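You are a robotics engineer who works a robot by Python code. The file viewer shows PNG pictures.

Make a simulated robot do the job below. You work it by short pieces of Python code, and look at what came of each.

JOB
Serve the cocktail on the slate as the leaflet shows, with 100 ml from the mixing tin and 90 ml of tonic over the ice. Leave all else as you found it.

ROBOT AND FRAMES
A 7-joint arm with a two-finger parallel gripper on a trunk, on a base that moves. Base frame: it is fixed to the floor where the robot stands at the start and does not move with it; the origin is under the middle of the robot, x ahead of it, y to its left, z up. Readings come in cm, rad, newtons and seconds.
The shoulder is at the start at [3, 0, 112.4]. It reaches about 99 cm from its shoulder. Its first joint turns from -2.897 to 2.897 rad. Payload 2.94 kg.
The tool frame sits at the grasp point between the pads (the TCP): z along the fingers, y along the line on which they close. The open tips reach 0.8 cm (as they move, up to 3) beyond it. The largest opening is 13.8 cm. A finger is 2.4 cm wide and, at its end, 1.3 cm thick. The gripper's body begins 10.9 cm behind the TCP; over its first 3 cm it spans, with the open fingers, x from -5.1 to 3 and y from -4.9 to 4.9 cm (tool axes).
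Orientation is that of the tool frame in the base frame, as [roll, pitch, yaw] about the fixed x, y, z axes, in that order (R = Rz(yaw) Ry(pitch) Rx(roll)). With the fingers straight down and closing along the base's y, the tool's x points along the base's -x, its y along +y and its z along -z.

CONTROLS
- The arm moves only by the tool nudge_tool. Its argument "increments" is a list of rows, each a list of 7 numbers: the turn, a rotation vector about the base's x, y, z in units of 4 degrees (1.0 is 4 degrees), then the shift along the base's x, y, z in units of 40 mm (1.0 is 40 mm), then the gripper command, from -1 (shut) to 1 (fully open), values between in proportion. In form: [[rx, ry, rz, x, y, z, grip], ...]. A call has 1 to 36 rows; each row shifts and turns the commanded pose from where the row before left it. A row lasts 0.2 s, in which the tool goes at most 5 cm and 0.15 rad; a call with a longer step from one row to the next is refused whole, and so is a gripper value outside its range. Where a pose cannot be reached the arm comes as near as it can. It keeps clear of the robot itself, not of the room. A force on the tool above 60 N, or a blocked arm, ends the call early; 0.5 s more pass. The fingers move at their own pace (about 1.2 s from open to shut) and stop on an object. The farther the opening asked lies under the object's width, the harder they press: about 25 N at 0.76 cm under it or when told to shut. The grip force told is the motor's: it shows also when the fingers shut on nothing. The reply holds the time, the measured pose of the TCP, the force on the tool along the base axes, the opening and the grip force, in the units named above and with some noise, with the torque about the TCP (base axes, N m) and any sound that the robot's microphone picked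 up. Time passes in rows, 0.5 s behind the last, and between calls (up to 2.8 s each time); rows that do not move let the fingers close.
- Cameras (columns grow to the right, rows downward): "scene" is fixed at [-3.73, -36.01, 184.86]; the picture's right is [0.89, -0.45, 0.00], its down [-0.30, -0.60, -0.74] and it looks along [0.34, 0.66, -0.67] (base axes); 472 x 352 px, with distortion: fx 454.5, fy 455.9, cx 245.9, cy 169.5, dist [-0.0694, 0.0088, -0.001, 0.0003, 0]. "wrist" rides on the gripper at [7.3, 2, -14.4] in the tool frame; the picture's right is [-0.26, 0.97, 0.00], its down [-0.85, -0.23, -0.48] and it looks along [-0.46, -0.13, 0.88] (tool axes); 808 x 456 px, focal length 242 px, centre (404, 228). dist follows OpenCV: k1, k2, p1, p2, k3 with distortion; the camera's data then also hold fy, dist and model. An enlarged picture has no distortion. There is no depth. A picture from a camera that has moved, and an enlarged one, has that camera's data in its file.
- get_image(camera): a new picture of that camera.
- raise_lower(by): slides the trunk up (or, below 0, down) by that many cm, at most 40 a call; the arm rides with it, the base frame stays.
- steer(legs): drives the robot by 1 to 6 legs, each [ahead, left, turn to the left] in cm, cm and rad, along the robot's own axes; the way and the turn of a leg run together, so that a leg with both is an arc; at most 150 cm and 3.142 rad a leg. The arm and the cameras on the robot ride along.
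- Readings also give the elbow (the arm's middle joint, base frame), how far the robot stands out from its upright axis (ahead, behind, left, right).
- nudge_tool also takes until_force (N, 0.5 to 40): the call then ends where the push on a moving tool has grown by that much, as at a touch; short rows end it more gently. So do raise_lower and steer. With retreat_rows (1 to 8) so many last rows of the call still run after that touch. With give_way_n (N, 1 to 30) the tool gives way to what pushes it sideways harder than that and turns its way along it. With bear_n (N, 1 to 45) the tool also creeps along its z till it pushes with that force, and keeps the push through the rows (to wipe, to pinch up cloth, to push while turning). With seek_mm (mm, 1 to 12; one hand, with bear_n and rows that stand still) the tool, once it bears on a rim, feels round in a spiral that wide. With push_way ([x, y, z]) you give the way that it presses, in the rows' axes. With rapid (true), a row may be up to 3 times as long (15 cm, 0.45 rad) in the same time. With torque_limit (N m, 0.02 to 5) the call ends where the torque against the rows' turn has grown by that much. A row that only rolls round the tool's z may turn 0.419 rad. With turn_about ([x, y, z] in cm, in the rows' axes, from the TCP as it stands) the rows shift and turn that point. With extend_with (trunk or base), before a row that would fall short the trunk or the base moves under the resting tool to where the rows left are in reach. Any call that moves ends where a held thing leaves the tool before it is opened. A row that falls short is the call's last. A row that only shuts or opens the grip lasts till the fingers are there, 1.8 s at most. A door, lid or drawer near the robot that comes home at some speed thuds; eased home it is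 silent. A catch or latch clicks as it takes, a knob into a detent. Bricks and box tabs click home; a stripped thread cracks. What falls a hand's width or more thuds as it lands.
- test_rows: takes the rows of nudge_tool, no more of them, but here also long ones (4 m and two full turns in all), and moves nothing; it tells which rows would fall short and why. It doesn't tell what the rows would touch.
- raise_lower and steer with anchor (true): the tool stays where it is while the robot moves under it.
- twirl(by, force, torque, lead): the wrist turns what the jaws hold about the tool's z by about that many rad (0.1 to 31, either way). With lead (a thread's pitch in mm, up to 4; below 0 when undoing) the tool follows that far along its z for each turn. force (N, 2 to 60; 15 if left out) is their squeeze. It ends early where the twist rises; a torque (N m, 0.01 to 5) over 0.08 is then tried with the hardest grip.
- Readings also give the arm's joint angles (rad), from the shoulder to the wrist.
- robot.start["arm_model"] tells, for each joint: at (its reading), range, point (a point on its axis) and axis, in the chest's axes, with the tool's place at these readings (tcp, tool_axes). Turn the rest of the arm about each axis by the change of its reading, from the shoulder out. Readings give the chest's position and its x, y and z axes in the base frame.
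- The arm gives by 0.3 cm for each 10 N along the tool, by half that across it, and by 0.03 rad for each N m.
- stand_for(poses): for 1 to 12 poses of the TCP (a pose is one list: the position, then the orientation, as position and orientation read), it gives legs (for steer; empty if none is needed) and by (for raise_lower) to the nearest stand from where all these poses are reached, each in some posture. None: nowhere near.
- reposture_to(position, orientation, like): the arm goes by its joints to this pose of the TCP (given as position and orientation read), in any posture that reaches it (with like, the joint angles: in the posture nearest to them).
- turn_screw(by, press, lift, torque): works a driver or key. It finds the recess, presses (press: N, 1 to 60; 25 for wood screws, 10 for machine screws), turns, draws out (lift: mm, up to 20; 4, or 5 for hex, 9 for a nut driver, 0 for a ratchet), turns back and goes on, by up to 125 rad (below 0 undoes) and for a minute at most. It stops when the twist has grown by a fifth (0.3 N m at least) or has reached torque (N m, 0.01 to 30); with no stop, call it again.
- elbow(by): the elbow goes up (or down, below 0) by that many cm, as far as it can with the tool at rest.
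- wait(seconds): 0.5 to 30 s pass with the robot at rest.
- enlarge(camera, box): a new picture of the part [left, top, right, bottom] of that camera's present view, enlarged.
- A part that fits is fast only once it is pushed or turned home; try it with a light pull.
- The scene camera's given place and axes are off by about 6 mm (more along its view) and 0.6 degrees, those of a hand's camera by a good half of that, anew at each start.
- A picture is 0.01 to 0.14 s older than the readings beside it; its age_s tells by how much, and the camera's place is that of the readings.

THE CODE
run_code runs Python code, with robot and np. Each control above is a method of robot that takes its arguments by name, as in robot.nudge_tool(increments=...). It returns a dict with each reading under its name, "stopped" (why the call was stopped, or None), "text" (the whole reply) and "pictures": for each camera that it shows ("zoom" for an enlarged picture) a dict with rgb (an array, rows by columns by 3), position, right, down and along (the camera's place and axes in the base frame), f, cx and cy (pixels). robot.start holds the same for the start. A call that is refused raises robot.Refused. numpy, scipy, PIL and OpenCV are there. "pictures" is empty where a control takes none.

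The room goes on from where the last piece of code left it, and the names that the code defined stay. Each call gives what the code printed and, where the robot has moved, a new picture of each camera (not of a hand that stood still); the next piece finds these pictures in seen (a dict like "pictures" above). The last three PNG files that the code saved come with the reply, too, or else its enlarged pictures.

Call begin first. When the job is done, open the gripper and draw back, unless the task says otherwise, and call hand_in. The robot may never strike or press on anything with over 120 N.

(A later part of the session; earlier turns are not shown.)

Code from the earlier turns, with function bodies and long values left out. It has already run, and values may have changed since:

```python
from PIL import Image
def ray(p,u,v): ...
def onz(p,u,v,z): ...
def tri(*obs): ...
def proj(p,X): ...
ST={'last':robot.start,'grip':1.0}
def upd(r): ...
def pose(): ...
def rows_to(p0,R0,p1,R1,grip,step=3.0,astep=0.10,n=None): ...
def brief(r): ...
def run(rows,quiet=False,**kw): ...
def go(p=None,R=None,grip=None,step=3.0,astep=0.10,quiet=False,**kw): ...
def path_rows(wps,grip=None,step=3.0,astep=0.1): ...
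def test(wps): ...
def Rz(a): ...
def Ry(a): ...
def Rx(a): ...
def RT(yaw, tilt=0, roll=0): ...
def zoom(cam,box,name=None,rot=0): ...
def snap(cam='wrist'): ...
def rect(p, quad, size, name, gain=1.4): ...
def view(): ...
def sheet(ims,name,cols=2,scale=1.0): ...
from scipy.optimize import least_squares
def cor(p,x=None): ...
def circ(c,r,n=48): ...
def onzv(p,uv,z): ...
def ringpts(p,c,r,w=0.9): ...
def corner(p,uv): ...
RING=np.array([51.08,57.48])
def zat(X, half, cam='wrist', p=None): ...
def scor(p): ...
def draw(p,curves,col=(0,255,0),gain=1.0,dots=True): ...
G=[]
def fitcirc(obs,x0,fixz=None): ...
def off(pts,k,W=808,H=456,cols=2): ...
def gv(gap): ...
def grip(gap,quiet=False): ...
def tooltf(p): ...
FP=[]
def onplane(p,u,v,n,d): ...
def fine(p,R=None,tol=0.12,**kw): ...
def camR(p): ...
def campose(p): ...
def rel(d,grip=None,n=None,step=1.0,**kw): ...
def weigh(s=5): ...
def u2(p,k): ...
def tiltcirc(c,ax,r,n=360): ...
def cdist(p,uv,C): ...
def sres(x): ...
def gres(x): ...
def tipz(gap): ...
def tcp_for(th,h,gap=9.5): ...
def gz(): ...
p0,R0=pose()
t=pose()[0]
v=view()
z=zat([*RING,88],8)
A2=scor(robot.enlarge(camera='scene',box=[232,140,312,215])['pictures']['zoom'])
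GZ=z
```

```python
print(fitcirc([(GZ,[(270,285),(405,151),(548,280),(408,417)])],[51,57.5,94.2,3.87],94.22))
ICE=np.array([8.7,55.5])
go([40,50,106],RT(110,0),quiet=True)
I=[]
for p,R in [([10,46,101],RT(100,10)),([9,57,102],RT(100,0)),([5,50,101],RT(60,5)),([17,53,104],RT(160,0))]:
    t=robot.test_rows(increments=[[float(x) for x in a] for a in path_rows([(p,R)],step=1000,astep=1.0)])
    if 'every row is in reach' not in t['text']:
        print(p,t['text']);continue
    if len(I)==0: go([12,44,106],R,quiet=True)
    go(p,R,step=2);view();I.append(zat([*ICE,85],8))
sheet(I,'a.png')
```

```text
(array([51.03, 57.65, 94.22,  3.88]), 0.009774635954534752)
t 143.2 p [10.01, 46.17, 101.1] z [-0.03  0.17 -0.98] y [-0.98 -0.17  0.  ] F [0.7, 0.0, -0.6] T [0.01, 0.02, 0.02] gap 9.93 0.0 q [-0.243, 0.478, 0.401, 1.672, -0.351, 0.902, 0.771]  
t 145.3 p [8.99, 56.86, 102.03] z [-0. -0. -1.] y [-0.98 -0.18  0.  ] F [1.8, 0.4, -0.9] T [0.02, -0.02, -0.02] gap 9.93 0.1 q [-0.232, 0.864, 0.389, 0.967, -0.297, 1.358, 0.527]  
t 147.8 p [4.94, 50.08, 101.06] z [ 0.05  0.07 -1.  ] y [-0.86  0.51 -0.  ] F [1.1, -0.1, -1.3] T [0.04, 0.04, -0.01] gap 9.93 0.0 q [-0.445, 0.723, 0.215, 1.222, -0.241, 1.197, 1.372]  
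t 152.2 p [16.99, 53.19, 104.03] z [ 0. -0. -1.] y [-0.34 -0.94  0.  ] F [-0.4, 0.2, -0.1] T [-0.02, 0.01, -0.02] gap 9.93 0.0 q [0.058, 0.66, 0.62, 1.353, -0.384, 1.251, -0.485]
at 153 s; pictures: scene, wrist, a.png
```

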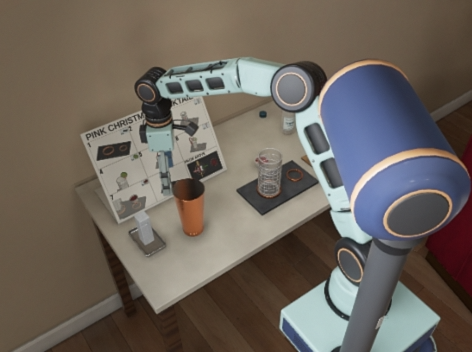

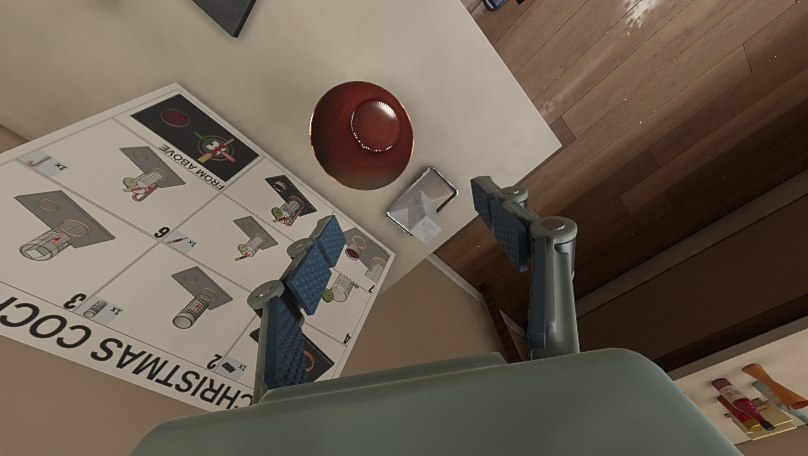

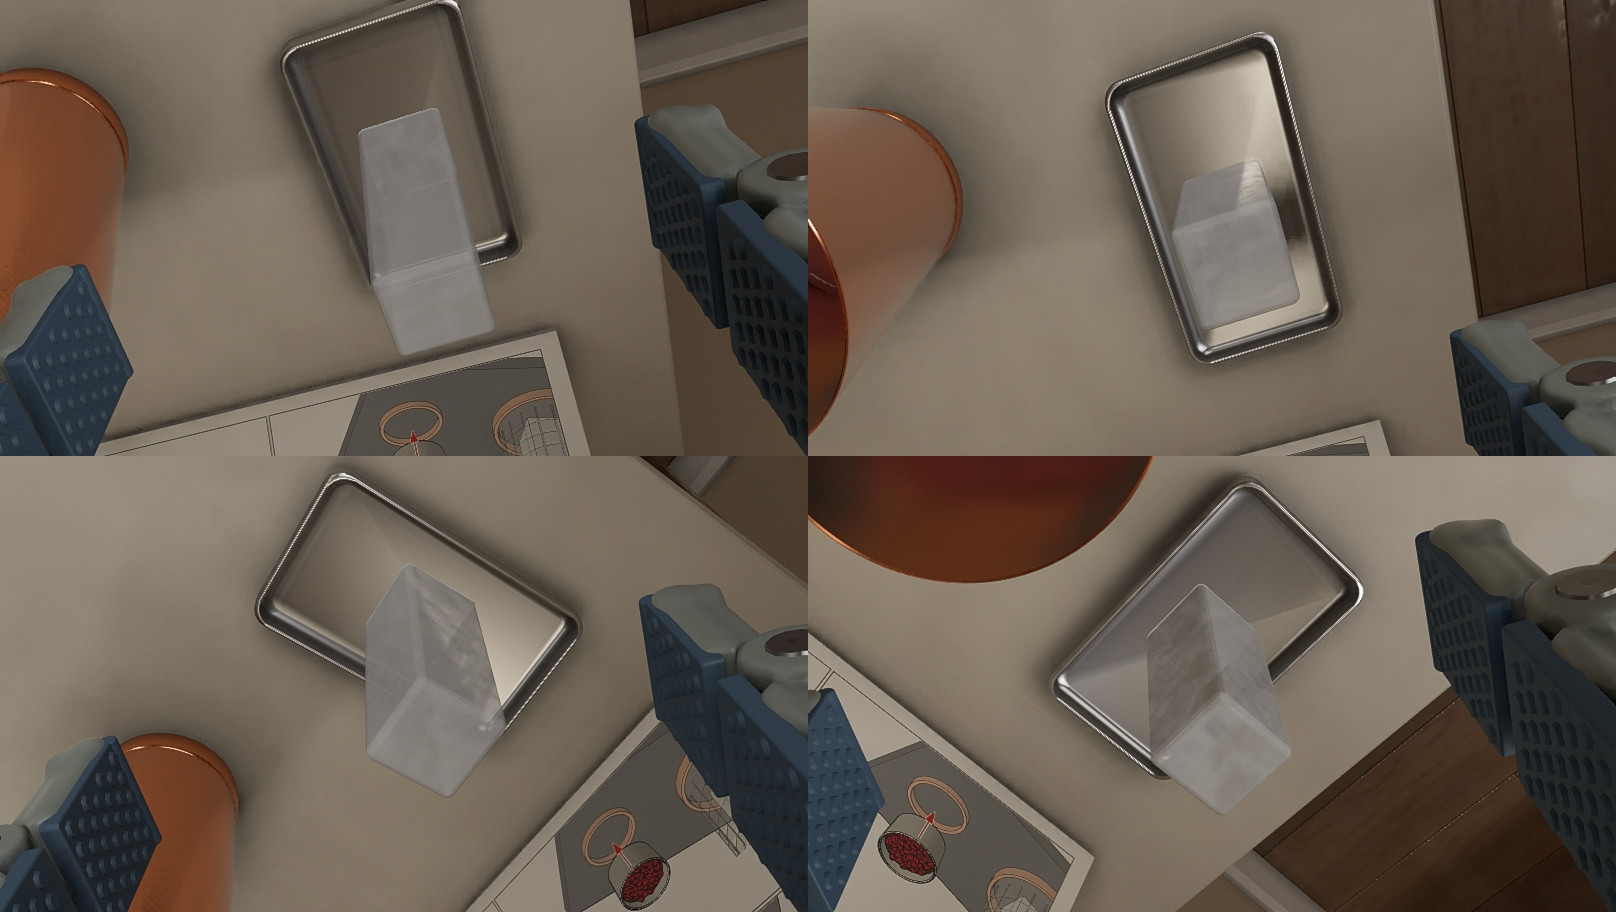

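```python
obs=[(0,(1,-1,1),(371,283)),(0,(-1,-1,1),(475,258)),(0,(1,1,1),(401,356)),(0,(-1,1,1),(495,331)),(0,(1,-1,0),(358,131)),(0,(-1,-1,0),(438,107)),
(1,(1,-1,1),(1172,228)),(1,(-1,-1,1),(1271,198)),(1,(1,1,1),(1199,331)),(1,(-1,1,1),(1301,302)),(1,(1,-1,0),(1183,182)),(1,(-1,-1,0),(1260,157)),
(2,(-1,-1,1),(421,678)),(2,(1,-1,1),(365,755)),(2,(1,1,1),(449,799)),(2,(-1,1,1),(505,720)),(2,(-1,-1,0),(408,563)),(2,(1,-1,0),(366,620)),(2,(-1,1,0),(476,603)),
(3,(1,-1,1),(1223,692)),(3,(-1,-1,1),(1293,752)),(3,(-1,1,1),(1222,816)),(3,(1,1,1),(1149,755)),(3,(1,-1,0),(1200,583)),(3,(1,1,0),(1146,635)),(3,(-1,-1,0),(1258,632))]
def bres(x):
    o=[]
    for k,s_,uv in obs:
        X=np.r_[x[:2],0]+Rz(x[2])@np.array([s_[0]*x[3]/2,s_[1]*x[4]/2,x[6] if s_[2] else x[5]])
        o+=list(proj(I[k],X)[0]-off([uv],k)[0])
    return np.array(o)
s=least_squares(bres,[8.7,55.5,10,3.2,3.2,78.3,89]);print(s.x,np.sqrt(np.mean(s.fun**2)));ICEB=s.x
T=[zat([22.6,53.3,92],7)]
go([26,44,106],RT(115,10),quiet=True);view();T.append(zat([22.6,53.3,87],11))
go([21,58,108],RT(100,0),quiet=True);view();T.append(zat([22.6,53.3,90],7))
go([36,46,105],RT(160,15),quiet=True);view();T.append(zat([22.6,53.3,87],11))
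sheet(T,'a.png')
```

```text
[ 8.15 55.96 11.27  3.26  3.22 78.51 88.83] 2.742152836437944
at 161 s; pictures: scene, wrist, a.png
```

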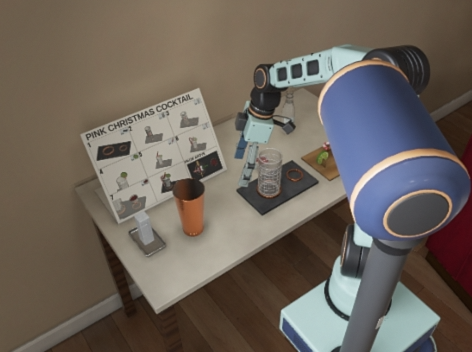

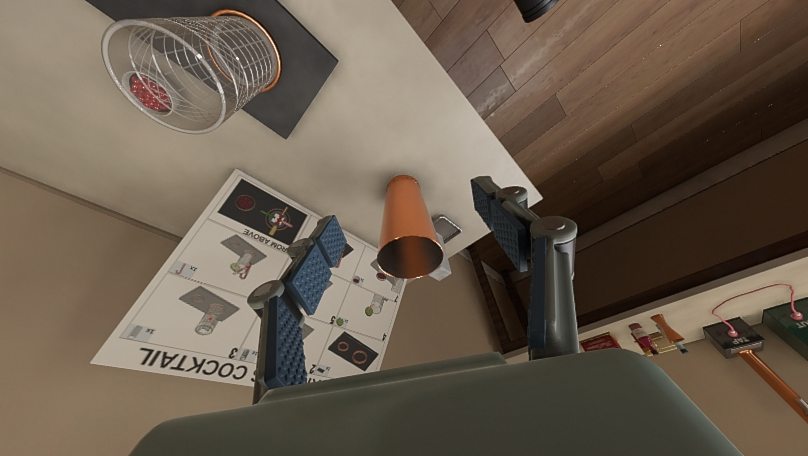

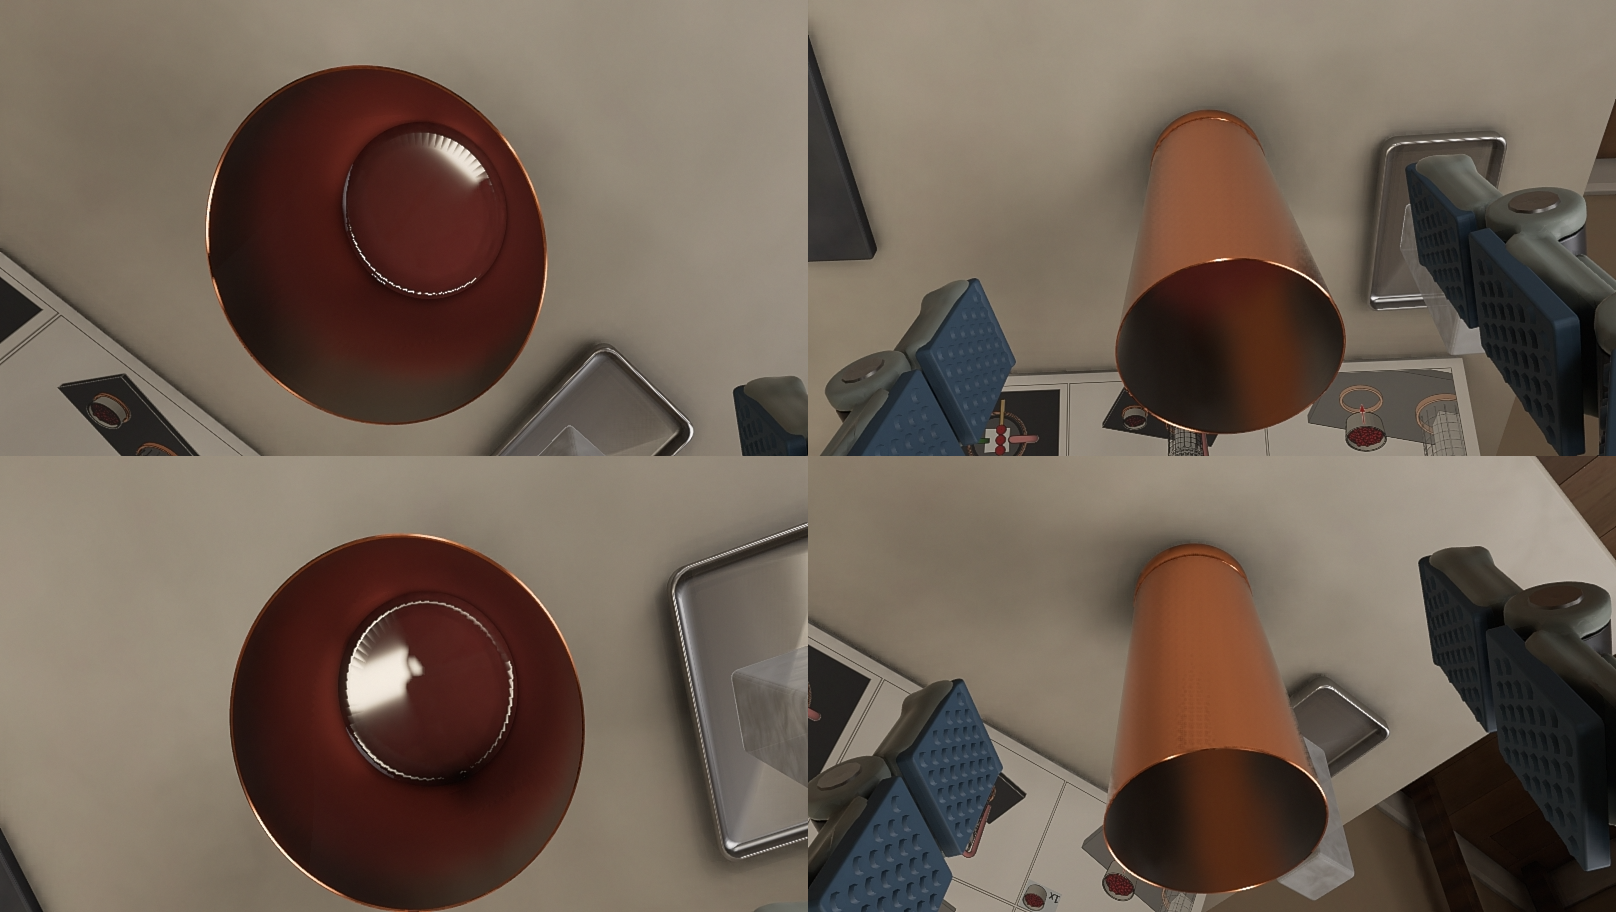

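```python
tr=fitcirc([(T[0],[(206,225),(362,66),(547,260),(392,424)]),(T[1],off([(1116,352),(1245,257),(1346,338),(1215,433)],1)),(T[2],off([(230,718),(405,534),(585,725),(410,911)],2)),(T[3],off([(1104,822),(1222,747),(1328,815),(1210,893)],3))],[22.6,53.3,95,4.5]);print('rim',tr)
print('foot',fitcirc([(T[1],off([(1208,110),(1160,135),(1255,132)],1)),(T[3],off([(1193,544),(1140,575),(1245,570)],3)),(I[0],[(30,68),(128,165),(100,98)]),(I[1],off([(963,205),(935,140)],1)),(I[2],off([(160,733),(238,800)],2))],[22.6,53.3,78.2,3.2],78.2))
for zz in (81,82,83,84,85):
    print('liq',fitcirc([(T[0],[(341,205),(420,122),(508,213),(430,299)]),(T[2],off([(339,690),(425,592),(520,690),(428,784)],2))],[22.6,53.3,82,3.2],zz))
print('liq',fitcirc([(T[0],[(341,205),(420,122),(508,213),(430,299)]),(T[2],off([(339,690),(425,592),(520,690),(428,784)],2)),(G[0],[(645,387),(715,413),(782,345)])],[22.6,53.3,82,3.2]))
```

```text
rim (array([22.41, 54.05, 95.2 ,  4.63]), 0.04319202503034585)
foot (array([22.4 , 54.06, 78.2 ,  3.2 ]), 0.06408556579227168)
liq (array([22.41, 54.14, 81.  ,  3.54]), 0.05586526818986263)
liq (array([22.4 , 54.03, 82.  ,  3.45]), 0.07272528328356806)
liq (array([22.38, 53.92, 83.  ,  3.36]), 0.0966513820579976)
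liq (array([22.37, 53.82, 84.  ,  3.27]), 0.12360922726242522)
liq (array([22.36, 53.71, 85.  ,  3.18]), 0.15199333199349324)
liq (array([22.4 , 54.04, 82.39,  3.45]), 0.09162624936376237)
at 161 s; pictures: none, as the robot has not moved
```

```python
TIN=np.array([22.41,54.05])
for n,(u,v_),xx in [('tipback',(445,574),1.1),('tipback2',(452,597),1.1),('kn1',(465,610),1.45),('kn1 out',(496,610),1.4),('kn1 in',(438,614),1.4),('kn1 top',(468,597),1.4),('kn2',(497,678),1.55),('kn2 out',(541,682),1.5)]:
    print(n,onplane(FP[2],u,v_-456,[1,0,0],xx))
for n,(u,v_),xx in [('tipback',(291,612),1.1),('tipback2',(279,640),1.1),('kn1',(261,660),1.45),('kn1 out',(234,672),1.4),('kn2',(220,748),1.55),('kn2 out',(190,762),1.5)]:
    print(n,onplane(FP[2],u,v_-456,[1,0,0],xx))
ICE=ICEB[:2]
Ri=RT(101.2,0)
go([12,46,104],Ri,grip=gv(5.5),quiet=True)
go([*ICE,96],Ri,step=2)
r=fine([*ICE,93.0],Ri,step=1)
def box(c,yaw,w,z0,z1):
    P=[np.r_[c,0]+Rz(yaw)@np.array([a*w/2,b*w/2,0]) for a,b in [(1,1),(1,-1),(-1,-1),(-1,1),(1,1)]]
    return [np.array(P)+[0,0,z0],np.array(P)+[0,0,z1]]
view();z=zat([*ICE,88],6)
Image.fromarray(draw(z,box(ICE,11.27,3.24,78.5,88.83),dots=False)).save('a.png')
```

```text
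tipback [1.1  2.8  1.98]
tipback2 [ 1.1   2.74 -0.06]
kn1 [ 1.45  2.87 -1.96]
kn1 out [ 1.4   3.57 -2.31]
kn1 in [ 1.4   2.2  -1.68]
kn1 top [ 1.4   3.09 -1.07]
kn2 [ 1.55  2.9  -5.6 ]
kn2 out [ 1.5   3.6  -5.99]
tipback [ 1.1  -2.49  2.23]
tipback2 [ 1.1  -2.57  0.06]
kn1 [ 1.45 -2.63 -1.86]
kn1 out [ 1.4  -3.37 -2.07]
kn2 [ 1.55 -2.68 -5.78]
kn2 out [ 1.5  -3.29 -5.96]
t 165.2 p [8.04, 56.01, 96.11] z [-0. -0. -1.] y [-0.98 -0.19  0.  ] F [-0.6, 0.2, -0.5] T [0.02, -0.02, -0.02] gap 5.52 0.1 q [-0.201, 0.918, 0.469, 1.073, -0.389, 1.232, 0.592]  
t 166.3 p [8.35, 56.06, 93.02] z [-0. -0. -1.] y [-0.98 -0.2   0.  ] F [1.0, 0.1, -0.4] T [-0.04, 0.03, -0.02] gap 5.52 0.2 q [-0.199, 0.946, 0.454, 1.112, -0.396, 1.164, 0.599]
at 167 s; pictures: scene, wrist, a.png
```

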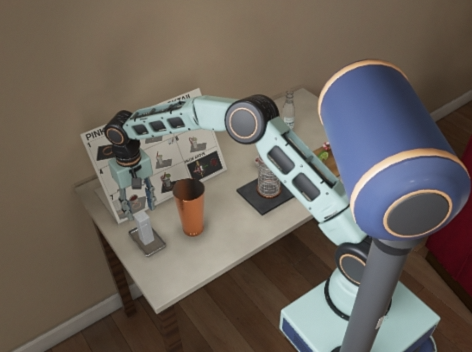

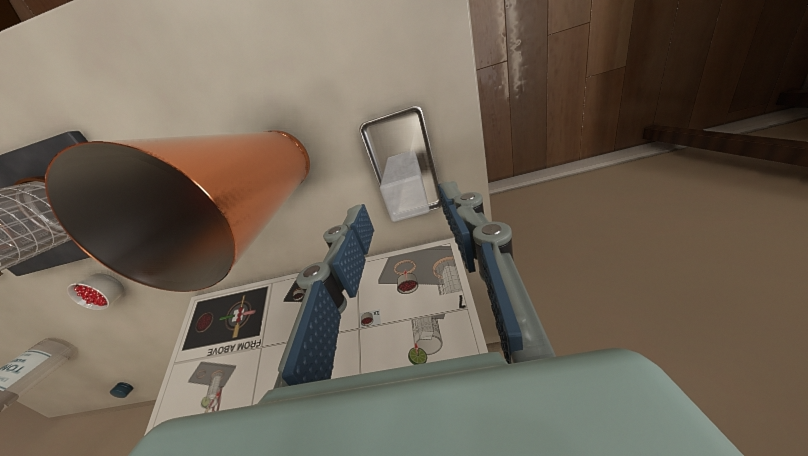

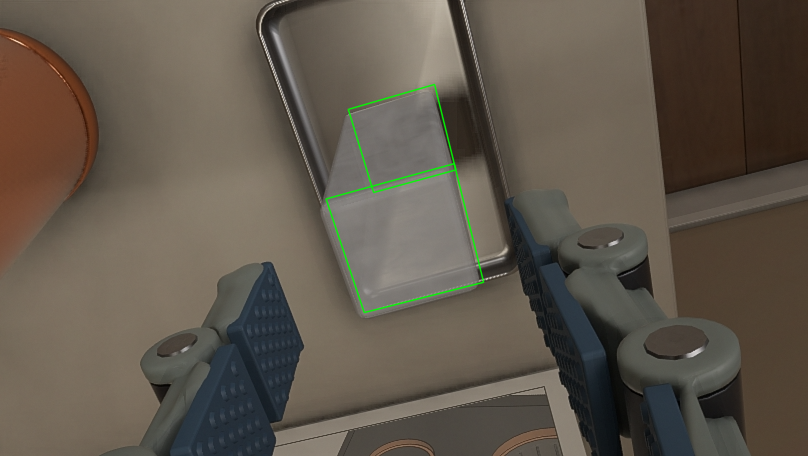

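```python
rel([-0.07,0.03,-2.85],step=0.5,until_force=4)
r=run([[0,0,0,0,0,0,gv(g)] for g in (4.6,4.0,3.5,3.0,2.5,2.0,2.0,2.0)])
def gz2():
    return robot.enlarge(camera='wrist',box=[330,140,490,240])['pictures']['zoom']
B=[gz2()];weigh(1)
rel([0,0,0.6],step=0.2);B.append(gz2());weigh(2);B.append(gz2());weigh(3);B.append(gz2());brief(ST['last'])
sheet(B,'a.png')
Image.fromarray(zat([*ICE,86],8,'scene')['rgb']).save('b.png')
```

```text
t 168.4 p [8.17, 55.94, 89.99] z [-0. -0. -1.] y [-0.98 -0.2   0.  ] F [-0.2, -0.1, 0.5] T [-0.01, 0.01, -0.02] gap 5.52 0.0 q [-0.204, 0.981, 0.44, 1.129, -0.405, 1.11, 0.604]  
t 171.2 p [8.18, 55.94, 89.99] z [-0. -0. -1.] y [-0.98 -0.2   0.  ] F [0.0, 0.6, -0.9] T [0.04, 0.0, -0.02] gap 3.41 23.4 q [-0.204, 0.981, 0.44, 1.129, -0.405, 1.11, 0.604]  
mean force [-0.06, 0.01, 0.13] T [-0.02, -0.01, 0.01] t 172.2
t 173.2 p [8.15, 56.08, 90.67] z [-0. -0. -1.] y [-0.98 -0.2   0.  ] F [-0.5, 0.0, -1.0] T [0.01, 0.01, 0.03] gap 3.41 23.6 q [-0.206, 0.974, 0.44, 1.122, -0.401, 1.124, 0.602]  
mean force [-0.03, 0.02, -0.8] T [0.0, -0.01, -0.01] t 175.2
mean force [-0.09, -0.07, -1.09] T [0.02, 0.02, -0.03] t 178.2
t 178.2 p [8.16, 56.09, 90.65] z [-0. -0. -1.] y [-0.98 -0.2   0.  ] F [-0.3, 0.8, -1.4] T [0.02, 0.02, -0.03] gap 3.41 23.7 q [-0.206, 0.976, 0.44, 1.122, -0.401, 1.124, 0.602]
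at 178 s; pictures: scene, wrist, a.png, b.png
```

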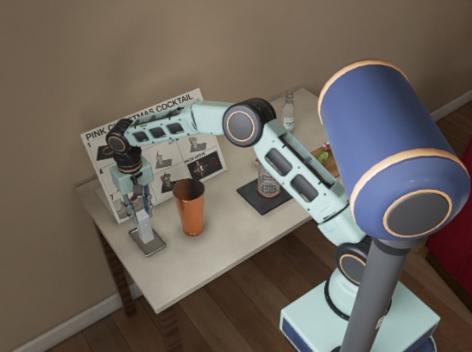

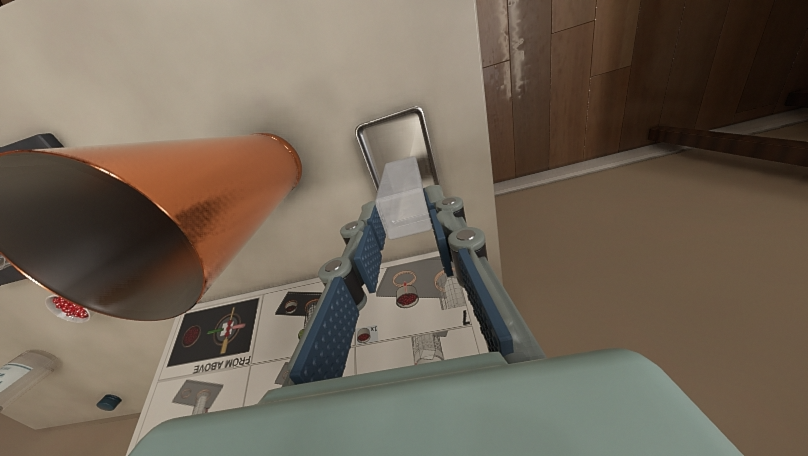

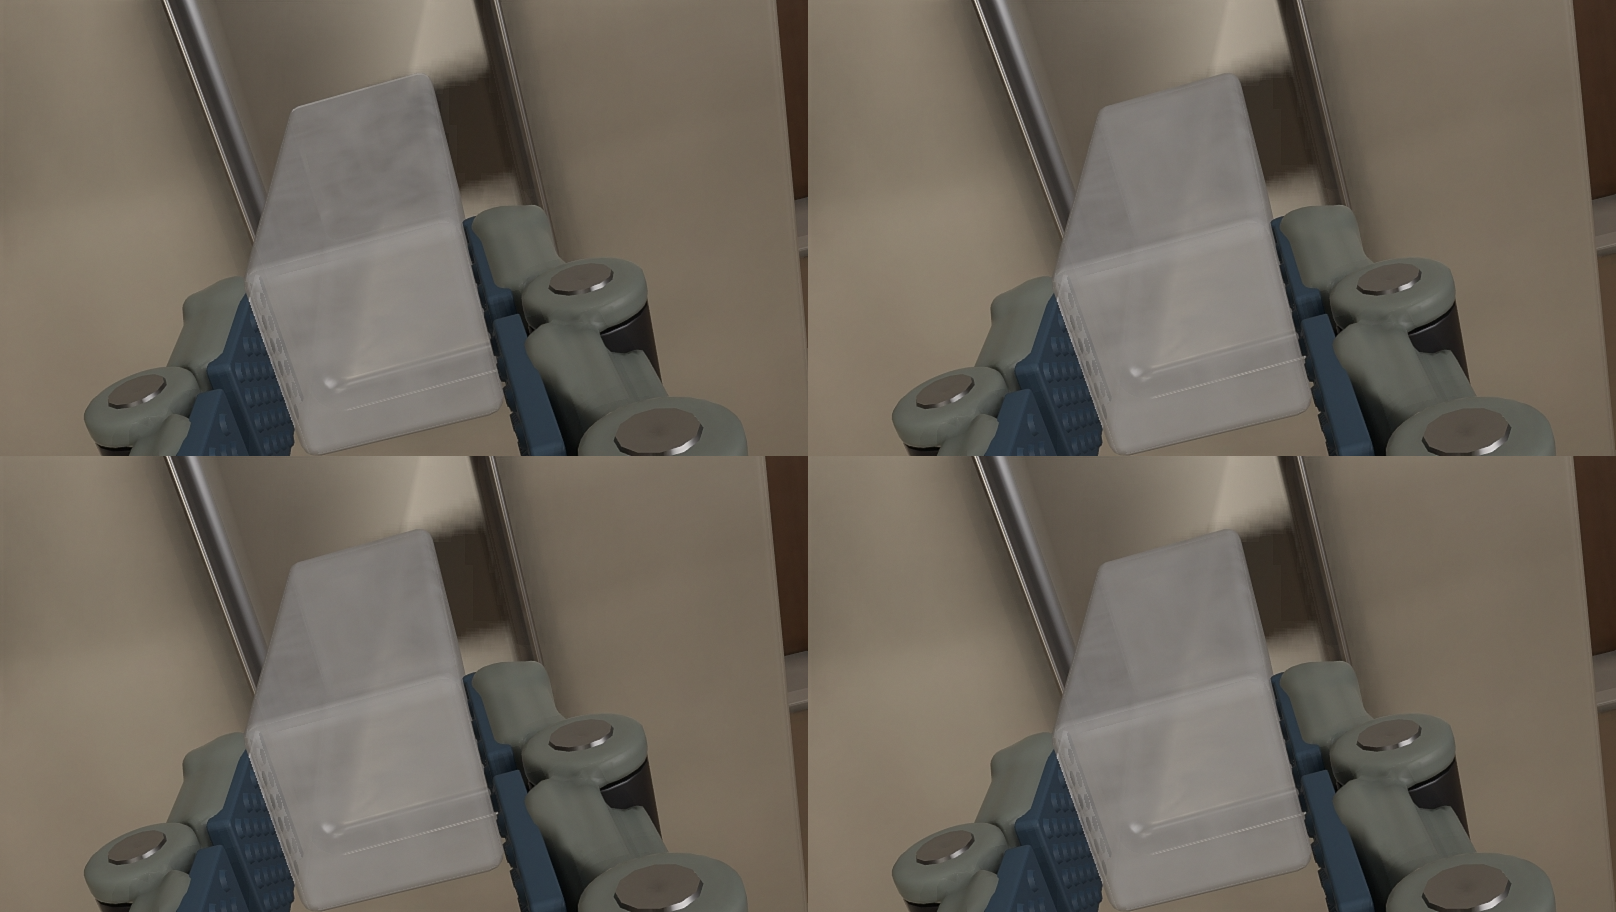

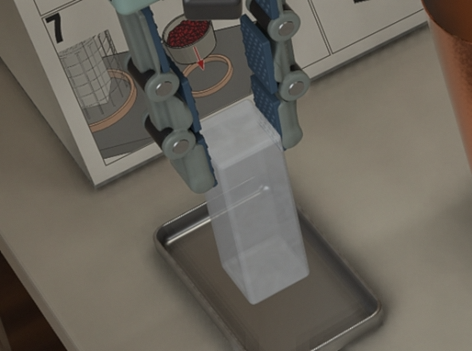

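```python
GC=np.array([51.03,57.63])
wps=[([*ICE,94],Ri),([12,45,101],Ri),([26,44,108],Ri),([45,54,108],Ri),([*GC,108],Ri)]
test(wps)
r=run(path_rows(wps,step=1.6))
r=fine([*GC,107],Ri,step=0.5)
view();z=zat([*GC,96],6)
t=pose()[0]
Image.fromarray(draw(z,[circ([*GC,94.22],3.88,90),circ([*GC,94.22],3.56,90)]+box(GC,11.27,3.4,t[2]-11.6,t[2]-1.15),dots=False)).save('a.png')
Image.fromarray(zat([*GC,95],10,'scene')['rgb']).save('b.png')
```

```text
every row is in reach
t 187.4 p [51.03, 57.63, 108.03] z [ 0.01  0.01 -1.  ] y [-0.98 -0.19 -0.01] F [-0.5, 0.3, -1.1] T [0.02, 0.0, 0.0] gap 3.41 24.5 q [0.548, 0.532, 0.386, 1.358, -0.206, 1.283, -0.197]  
t 189.2 p [51.07, 57.68, 106.77] z [ 0.01 -0.   -1.  ] y [-0.98 -0.2  -0.01] F [-0.3, 0.3, -0.7] T [0.04, 0.05, -0.01] gap 3.41 23.5 q [0.541, 0.548, 0.38, 1.37, -0.211, 1.264, -0.19]
at 190 s; pictures: scene, wrist, a.png, b.png
```

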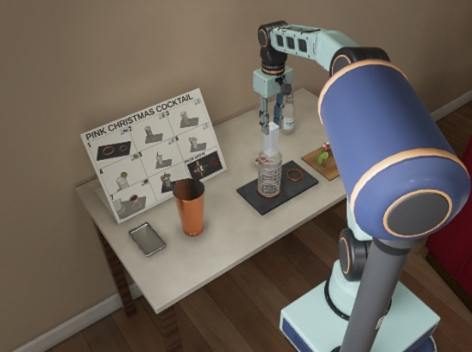

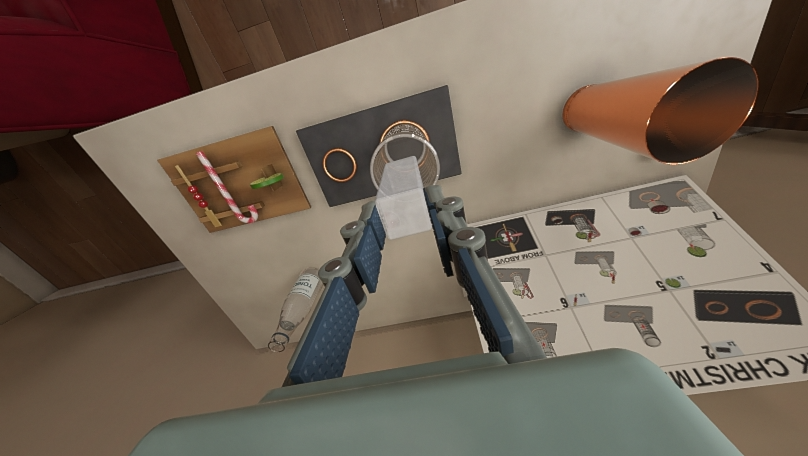

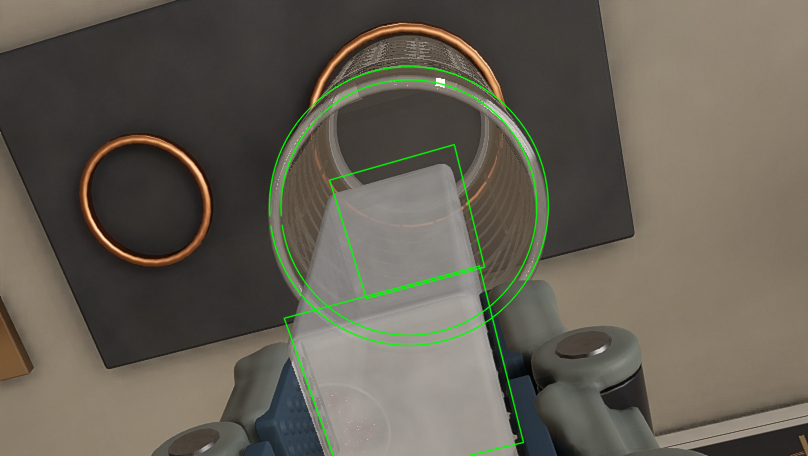

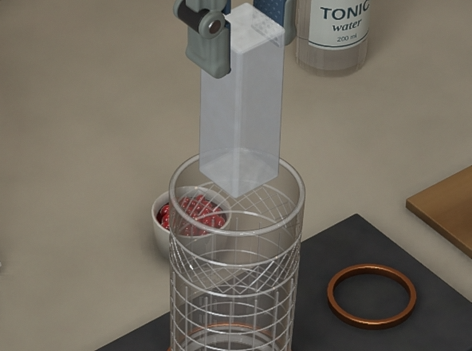

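```python
rel([0.0,-0.2,-8.8],step=0.8,until_force=3)
view();z=zat([*GC,94.2],5)
Image.fromarray(draw(z,[circ([*GC,94.22],3.88,90),circ([*GC,94.22],3.56,90)])).save('a.png')
Image.fromarray(zat([*GC,90],11,'scene')['rgb']).resize((944,702),Image.BICUBIC).save('b.png')
```

```text
t 193.6 p [50.93, 57.48, 98.04] z [ 0.01 -0.   -1.  ] y [-0.98 -0.2  -0.01] F [-0.7, 0.3, -1.7] T [0.03, 0.01, 0.0] gap 3.41 23.7 q [0.527, 0.628, 0.347, 1.506, -0.239, 1.051, -0.164]
at 194 s; pictures: scene, wrist, a.png, b.png
```

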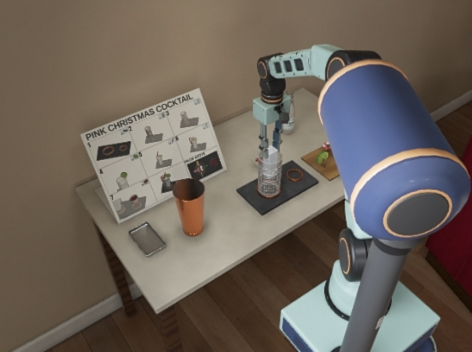

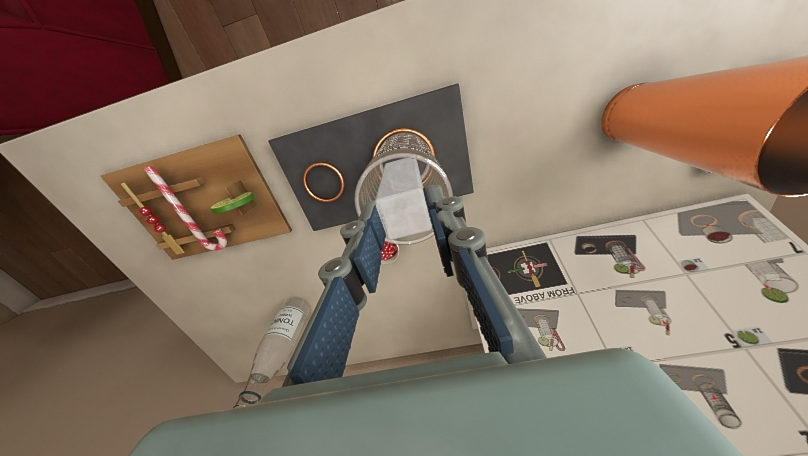

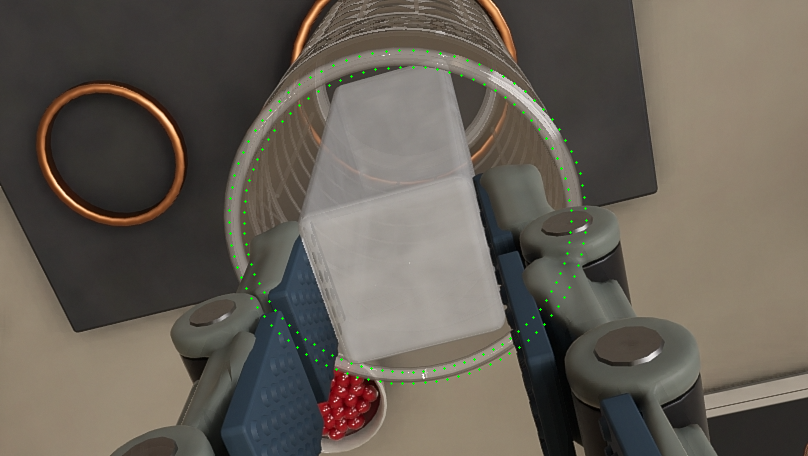

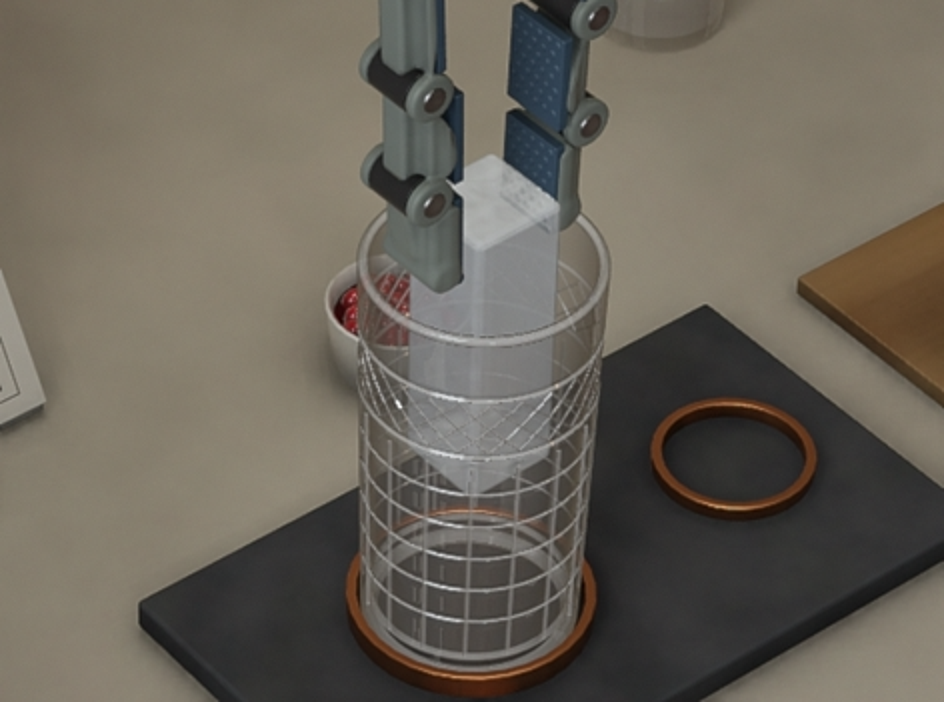

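```python
vv=snap();tc,Rc=campose(vv)
c,e=fitcirc([(z,[(224,212),(395,48),(584,210),(405,381),(258,115),(540,108)])],[51,57.6,94.2,3.87],94.22);print(c,e,tc,pose()[0])
d=c[:2]-tc[:2];print('glass minus tcp',d,Rc.T@np.r_[d,0])
d=d+0.12*np.array([0.19,-0.98])
rel([d[0],d[1],-0.4],n=2,quiet=True)
r=rel([0,0,-3.6],step=0.2,until_force=2.5)
weigh(1)
z=zat([*GC,94.2],5)
Image.fromarray(z['rgb']).save('a.png')
Image.fromarray(zat([*GC,88],11,'scene')['rgb']).resize((944,702),Image.BICUBIC).save('b.png')
```

```text
[51.11 57.57 94.22  3.89] 0.021118245627745585 [51.06 57.44 97.99] [50.95 57.47 98.06]
glass minus tcp [0.05 0.13] [-0.12 -0.07  0.  ]
t 198.9 p [51.1, 57.37, 94.33] z [ 0.01 -0.   -1.  ] y [-0.98 -0.2  -0.01] F [-0.4, -0.5, -1.7] T [0.02, -0.01, -0.01] gap 3.41 23.6 q [0.538, 0.679, 0.361, 1.538, -0.278, 0.977, -0.138] STOP stopped in row 18: the force on the tool changed by as much as was asked; the commanded pose now lies on the row's line, as far along as the tool got
mean force [-0.05, -0.2, -1.24] T [0.0, 0.01, 0.0] t 199.9
at 200 s; pictures: scene, wrist, a.png, b.png
```

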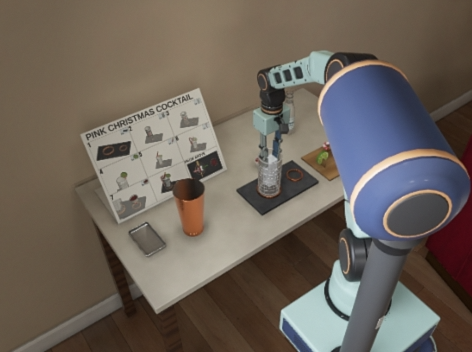

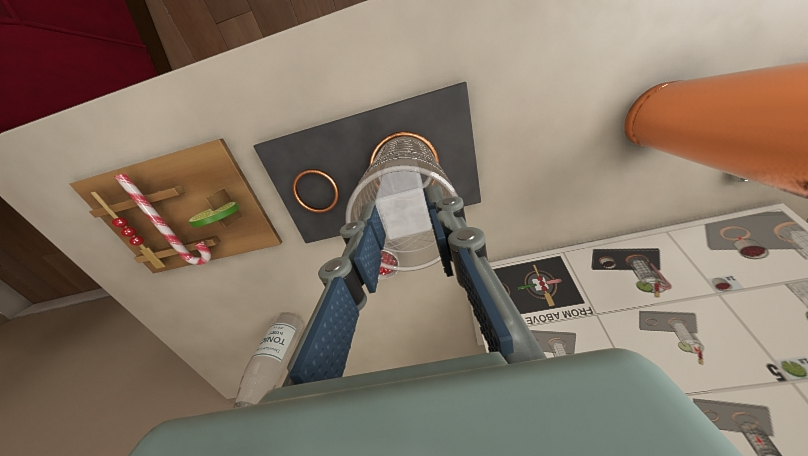

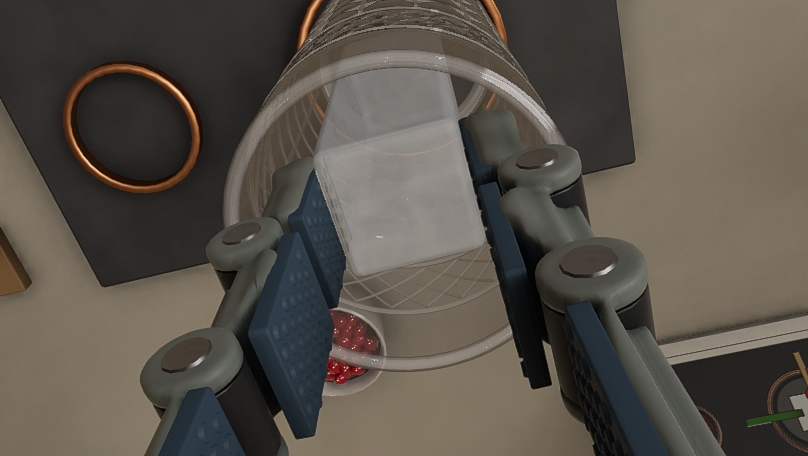

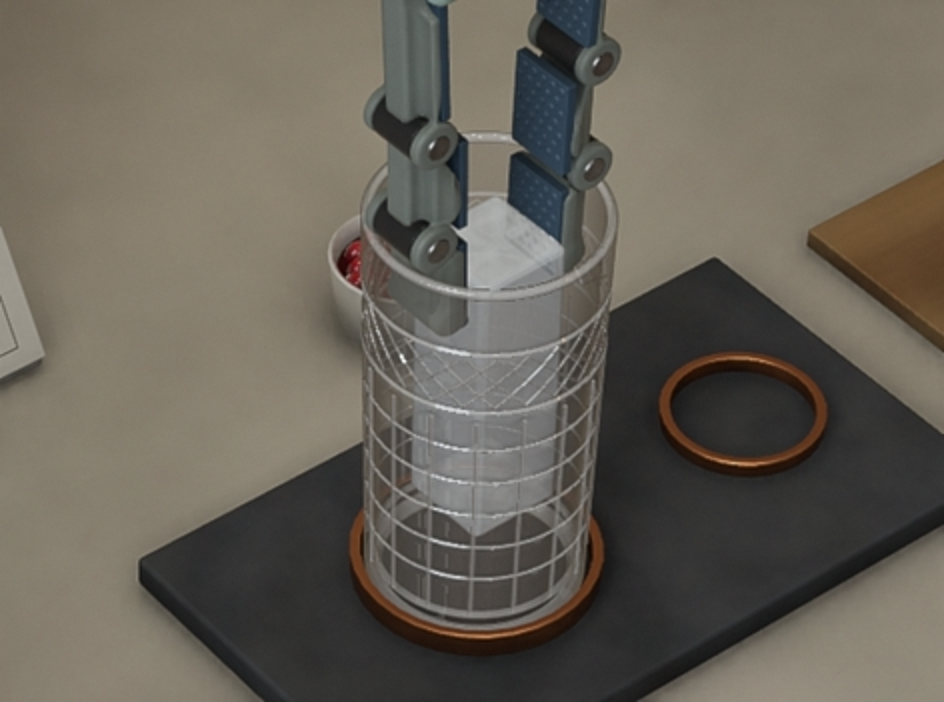

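```python
r=rel([0,0,-0.9],step=0.1,until_force=3)
weigh(1.5)
Image.fromarray(zat([*GC,93],5,'scene')['rgb']).resize((944,702),Image.BICUBIC).save('b.png')
```

```text
t 201.1 p [51.04, 57.58, 94.01] z [ 0.01 -0.   -1.  ] y [-0.98 -0.2  -0.01] F [0.1, -0.7, -1.0] T [0.02, 0.03, 0.01] gap 3.41 23.5 q [0.538, 0.681, 0.36, 1.538, -0.278, 0.976, -0.138] STOP stopped in row 3: the force on the tool changed by as much as was asked; the commanded pose now lies on the row's line, as far along as the tool got
mean force [-0.03, 0.02, -1.03] T [-0.03, -0.03, 0.01] t 202.6
at 203 s; pictures: scene, wrist, b.png
```

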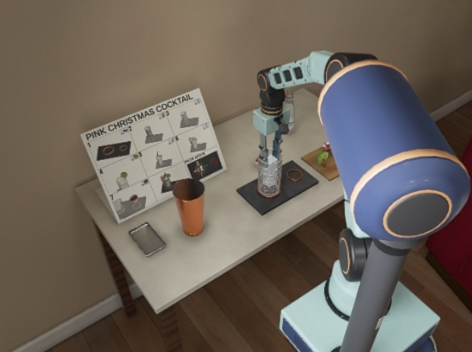

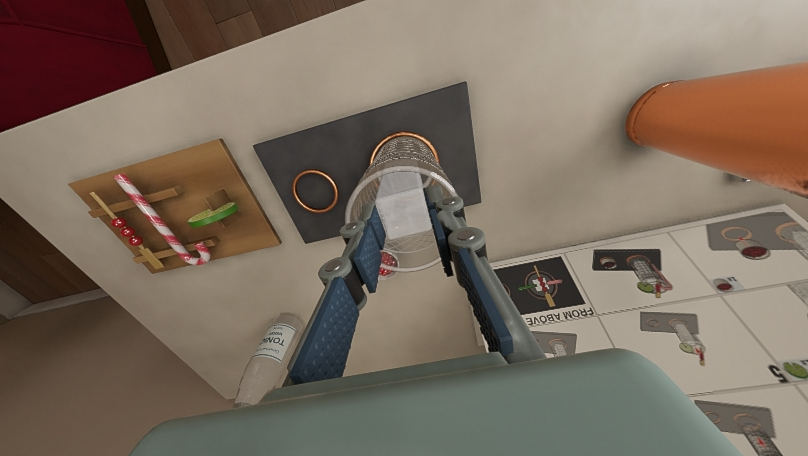

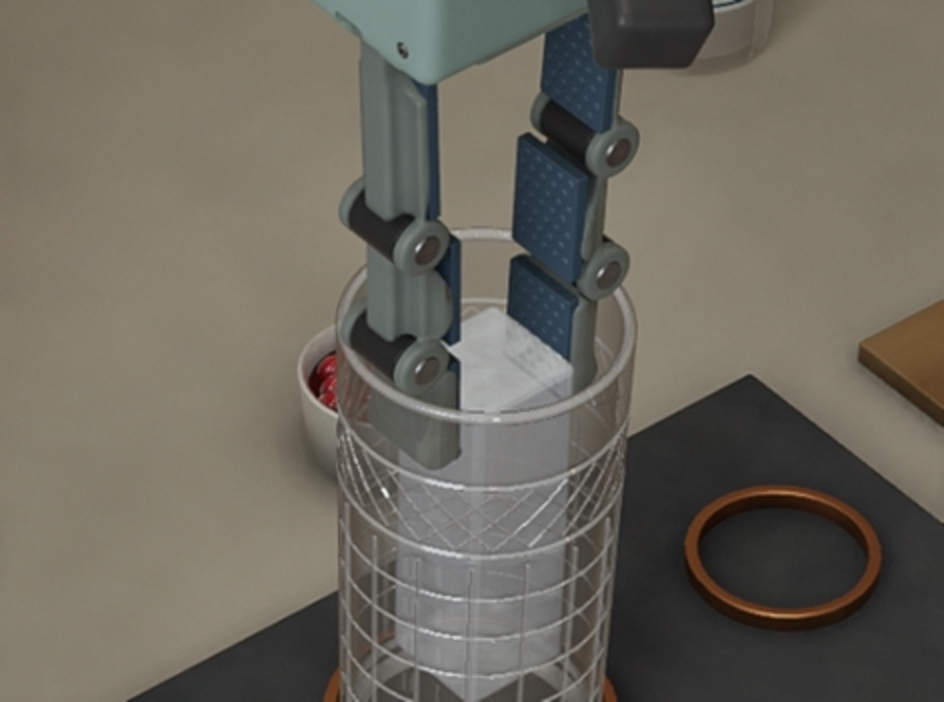

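```python
rel([0,0,0.2],n=1,quiet=True)
for g in (2.7,3.1,3.45,3.8):
    r=run([[0,0,0,0,0,0,gv(g)]]*3)
    if r['stopped']:print(r['text'])
weigh(1)
Image.fromarray(zat([*GC,88],11,'scene')['rgb']).resize((944,702),Image.BICUBIC).save('b.png')
```

```text
t 203.9 p [51.08, 57.47, 94.56] z [ 0.01 -0.   -1.  ] y [-0.98 -0.2  -0.01] F [0.0, 0.6, -0.1] T [0.0, -0.03, 0.01] gap 3.41 23.8 q [0.538, 0.675, 0.361, 1.536, -0.276, 0.981, -0.14]  
t 204.7 p [51.06, 57.42, 94.59] z [ 0.01 -0.   -1.  ] y [-0.98 -0.2  -0.01] F [-0.4, -0.1, -1.9] T [0.0, 0.01, -0.02] gap 3.41 8.3 q [0.538, 0.674, 0.361, 1.538, -0.276, 0.981, -0.14]  
t 205.8 p [51.07, 57.43, 94.6] z [ 0.01 -0.   -1.  ] y [-0.98 -0.2  -0.01] F [0.5, -0.4, -0.3] T [-0.04, -0.04, -0.01] gap 3.44 0.1 q [0.538, 0.674, 0.361, 1.536, -0.276, 0.981, -0.14]  
t 206.6 p [51.07, 57.43, 94.61] z [ 0.01 -0.   -1.  ] y [-0.98 -0.2  -0.01] F [-0.6, 0.3, 0.3] T [0.02, 0.01, -0.03] gap 3.77 0.1 q [0.538, 0.674, 0.361, 1.536, -0.276, 0.981, -0.14]  
mean force [0.27, 0.06, 0.43] T [0.02, 0.0, -0.01] t 207.6
at 208 s; pictures: scene, wrist, b.png
```

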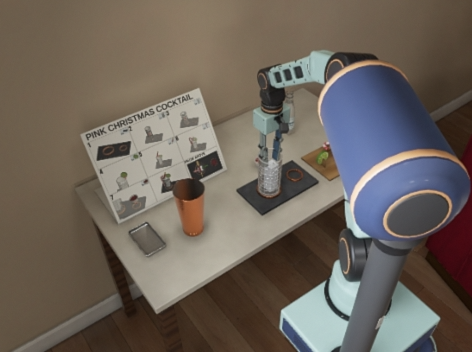

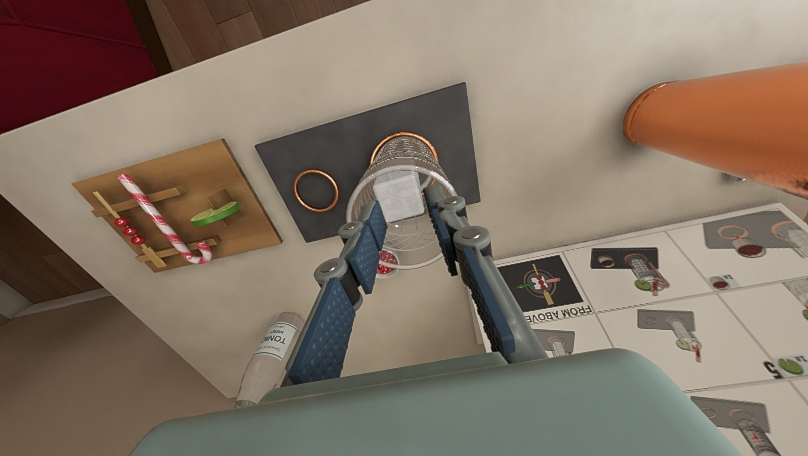

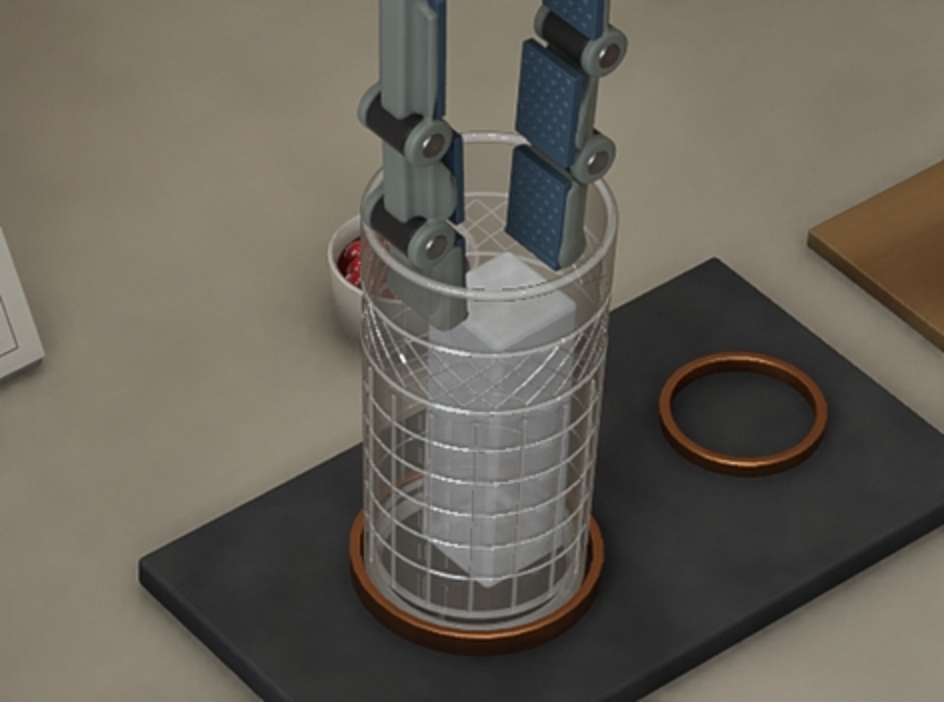

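```python
rel([0,0,5],step=0.6,quiet=True)
go([50,63,104],RT(101,0),grip=gv(11),quiet=True);view();E=[zat([*GC,90],6)]
go([53,46,103],RT(101,15),quiet=True);view();E.append(zat([*GC,87],9))
go([62,54,103],RT(150,10),quiet=True);view();E.append(zat([*GC,87],9))
go([66,60,106],RT(80,15),quiet=True);view();E.append(zat([73.5,83.5,87],12))
sheet(E,'a.png')
```

```text
at 220 s; pictures: scene, wrist, a.png
```

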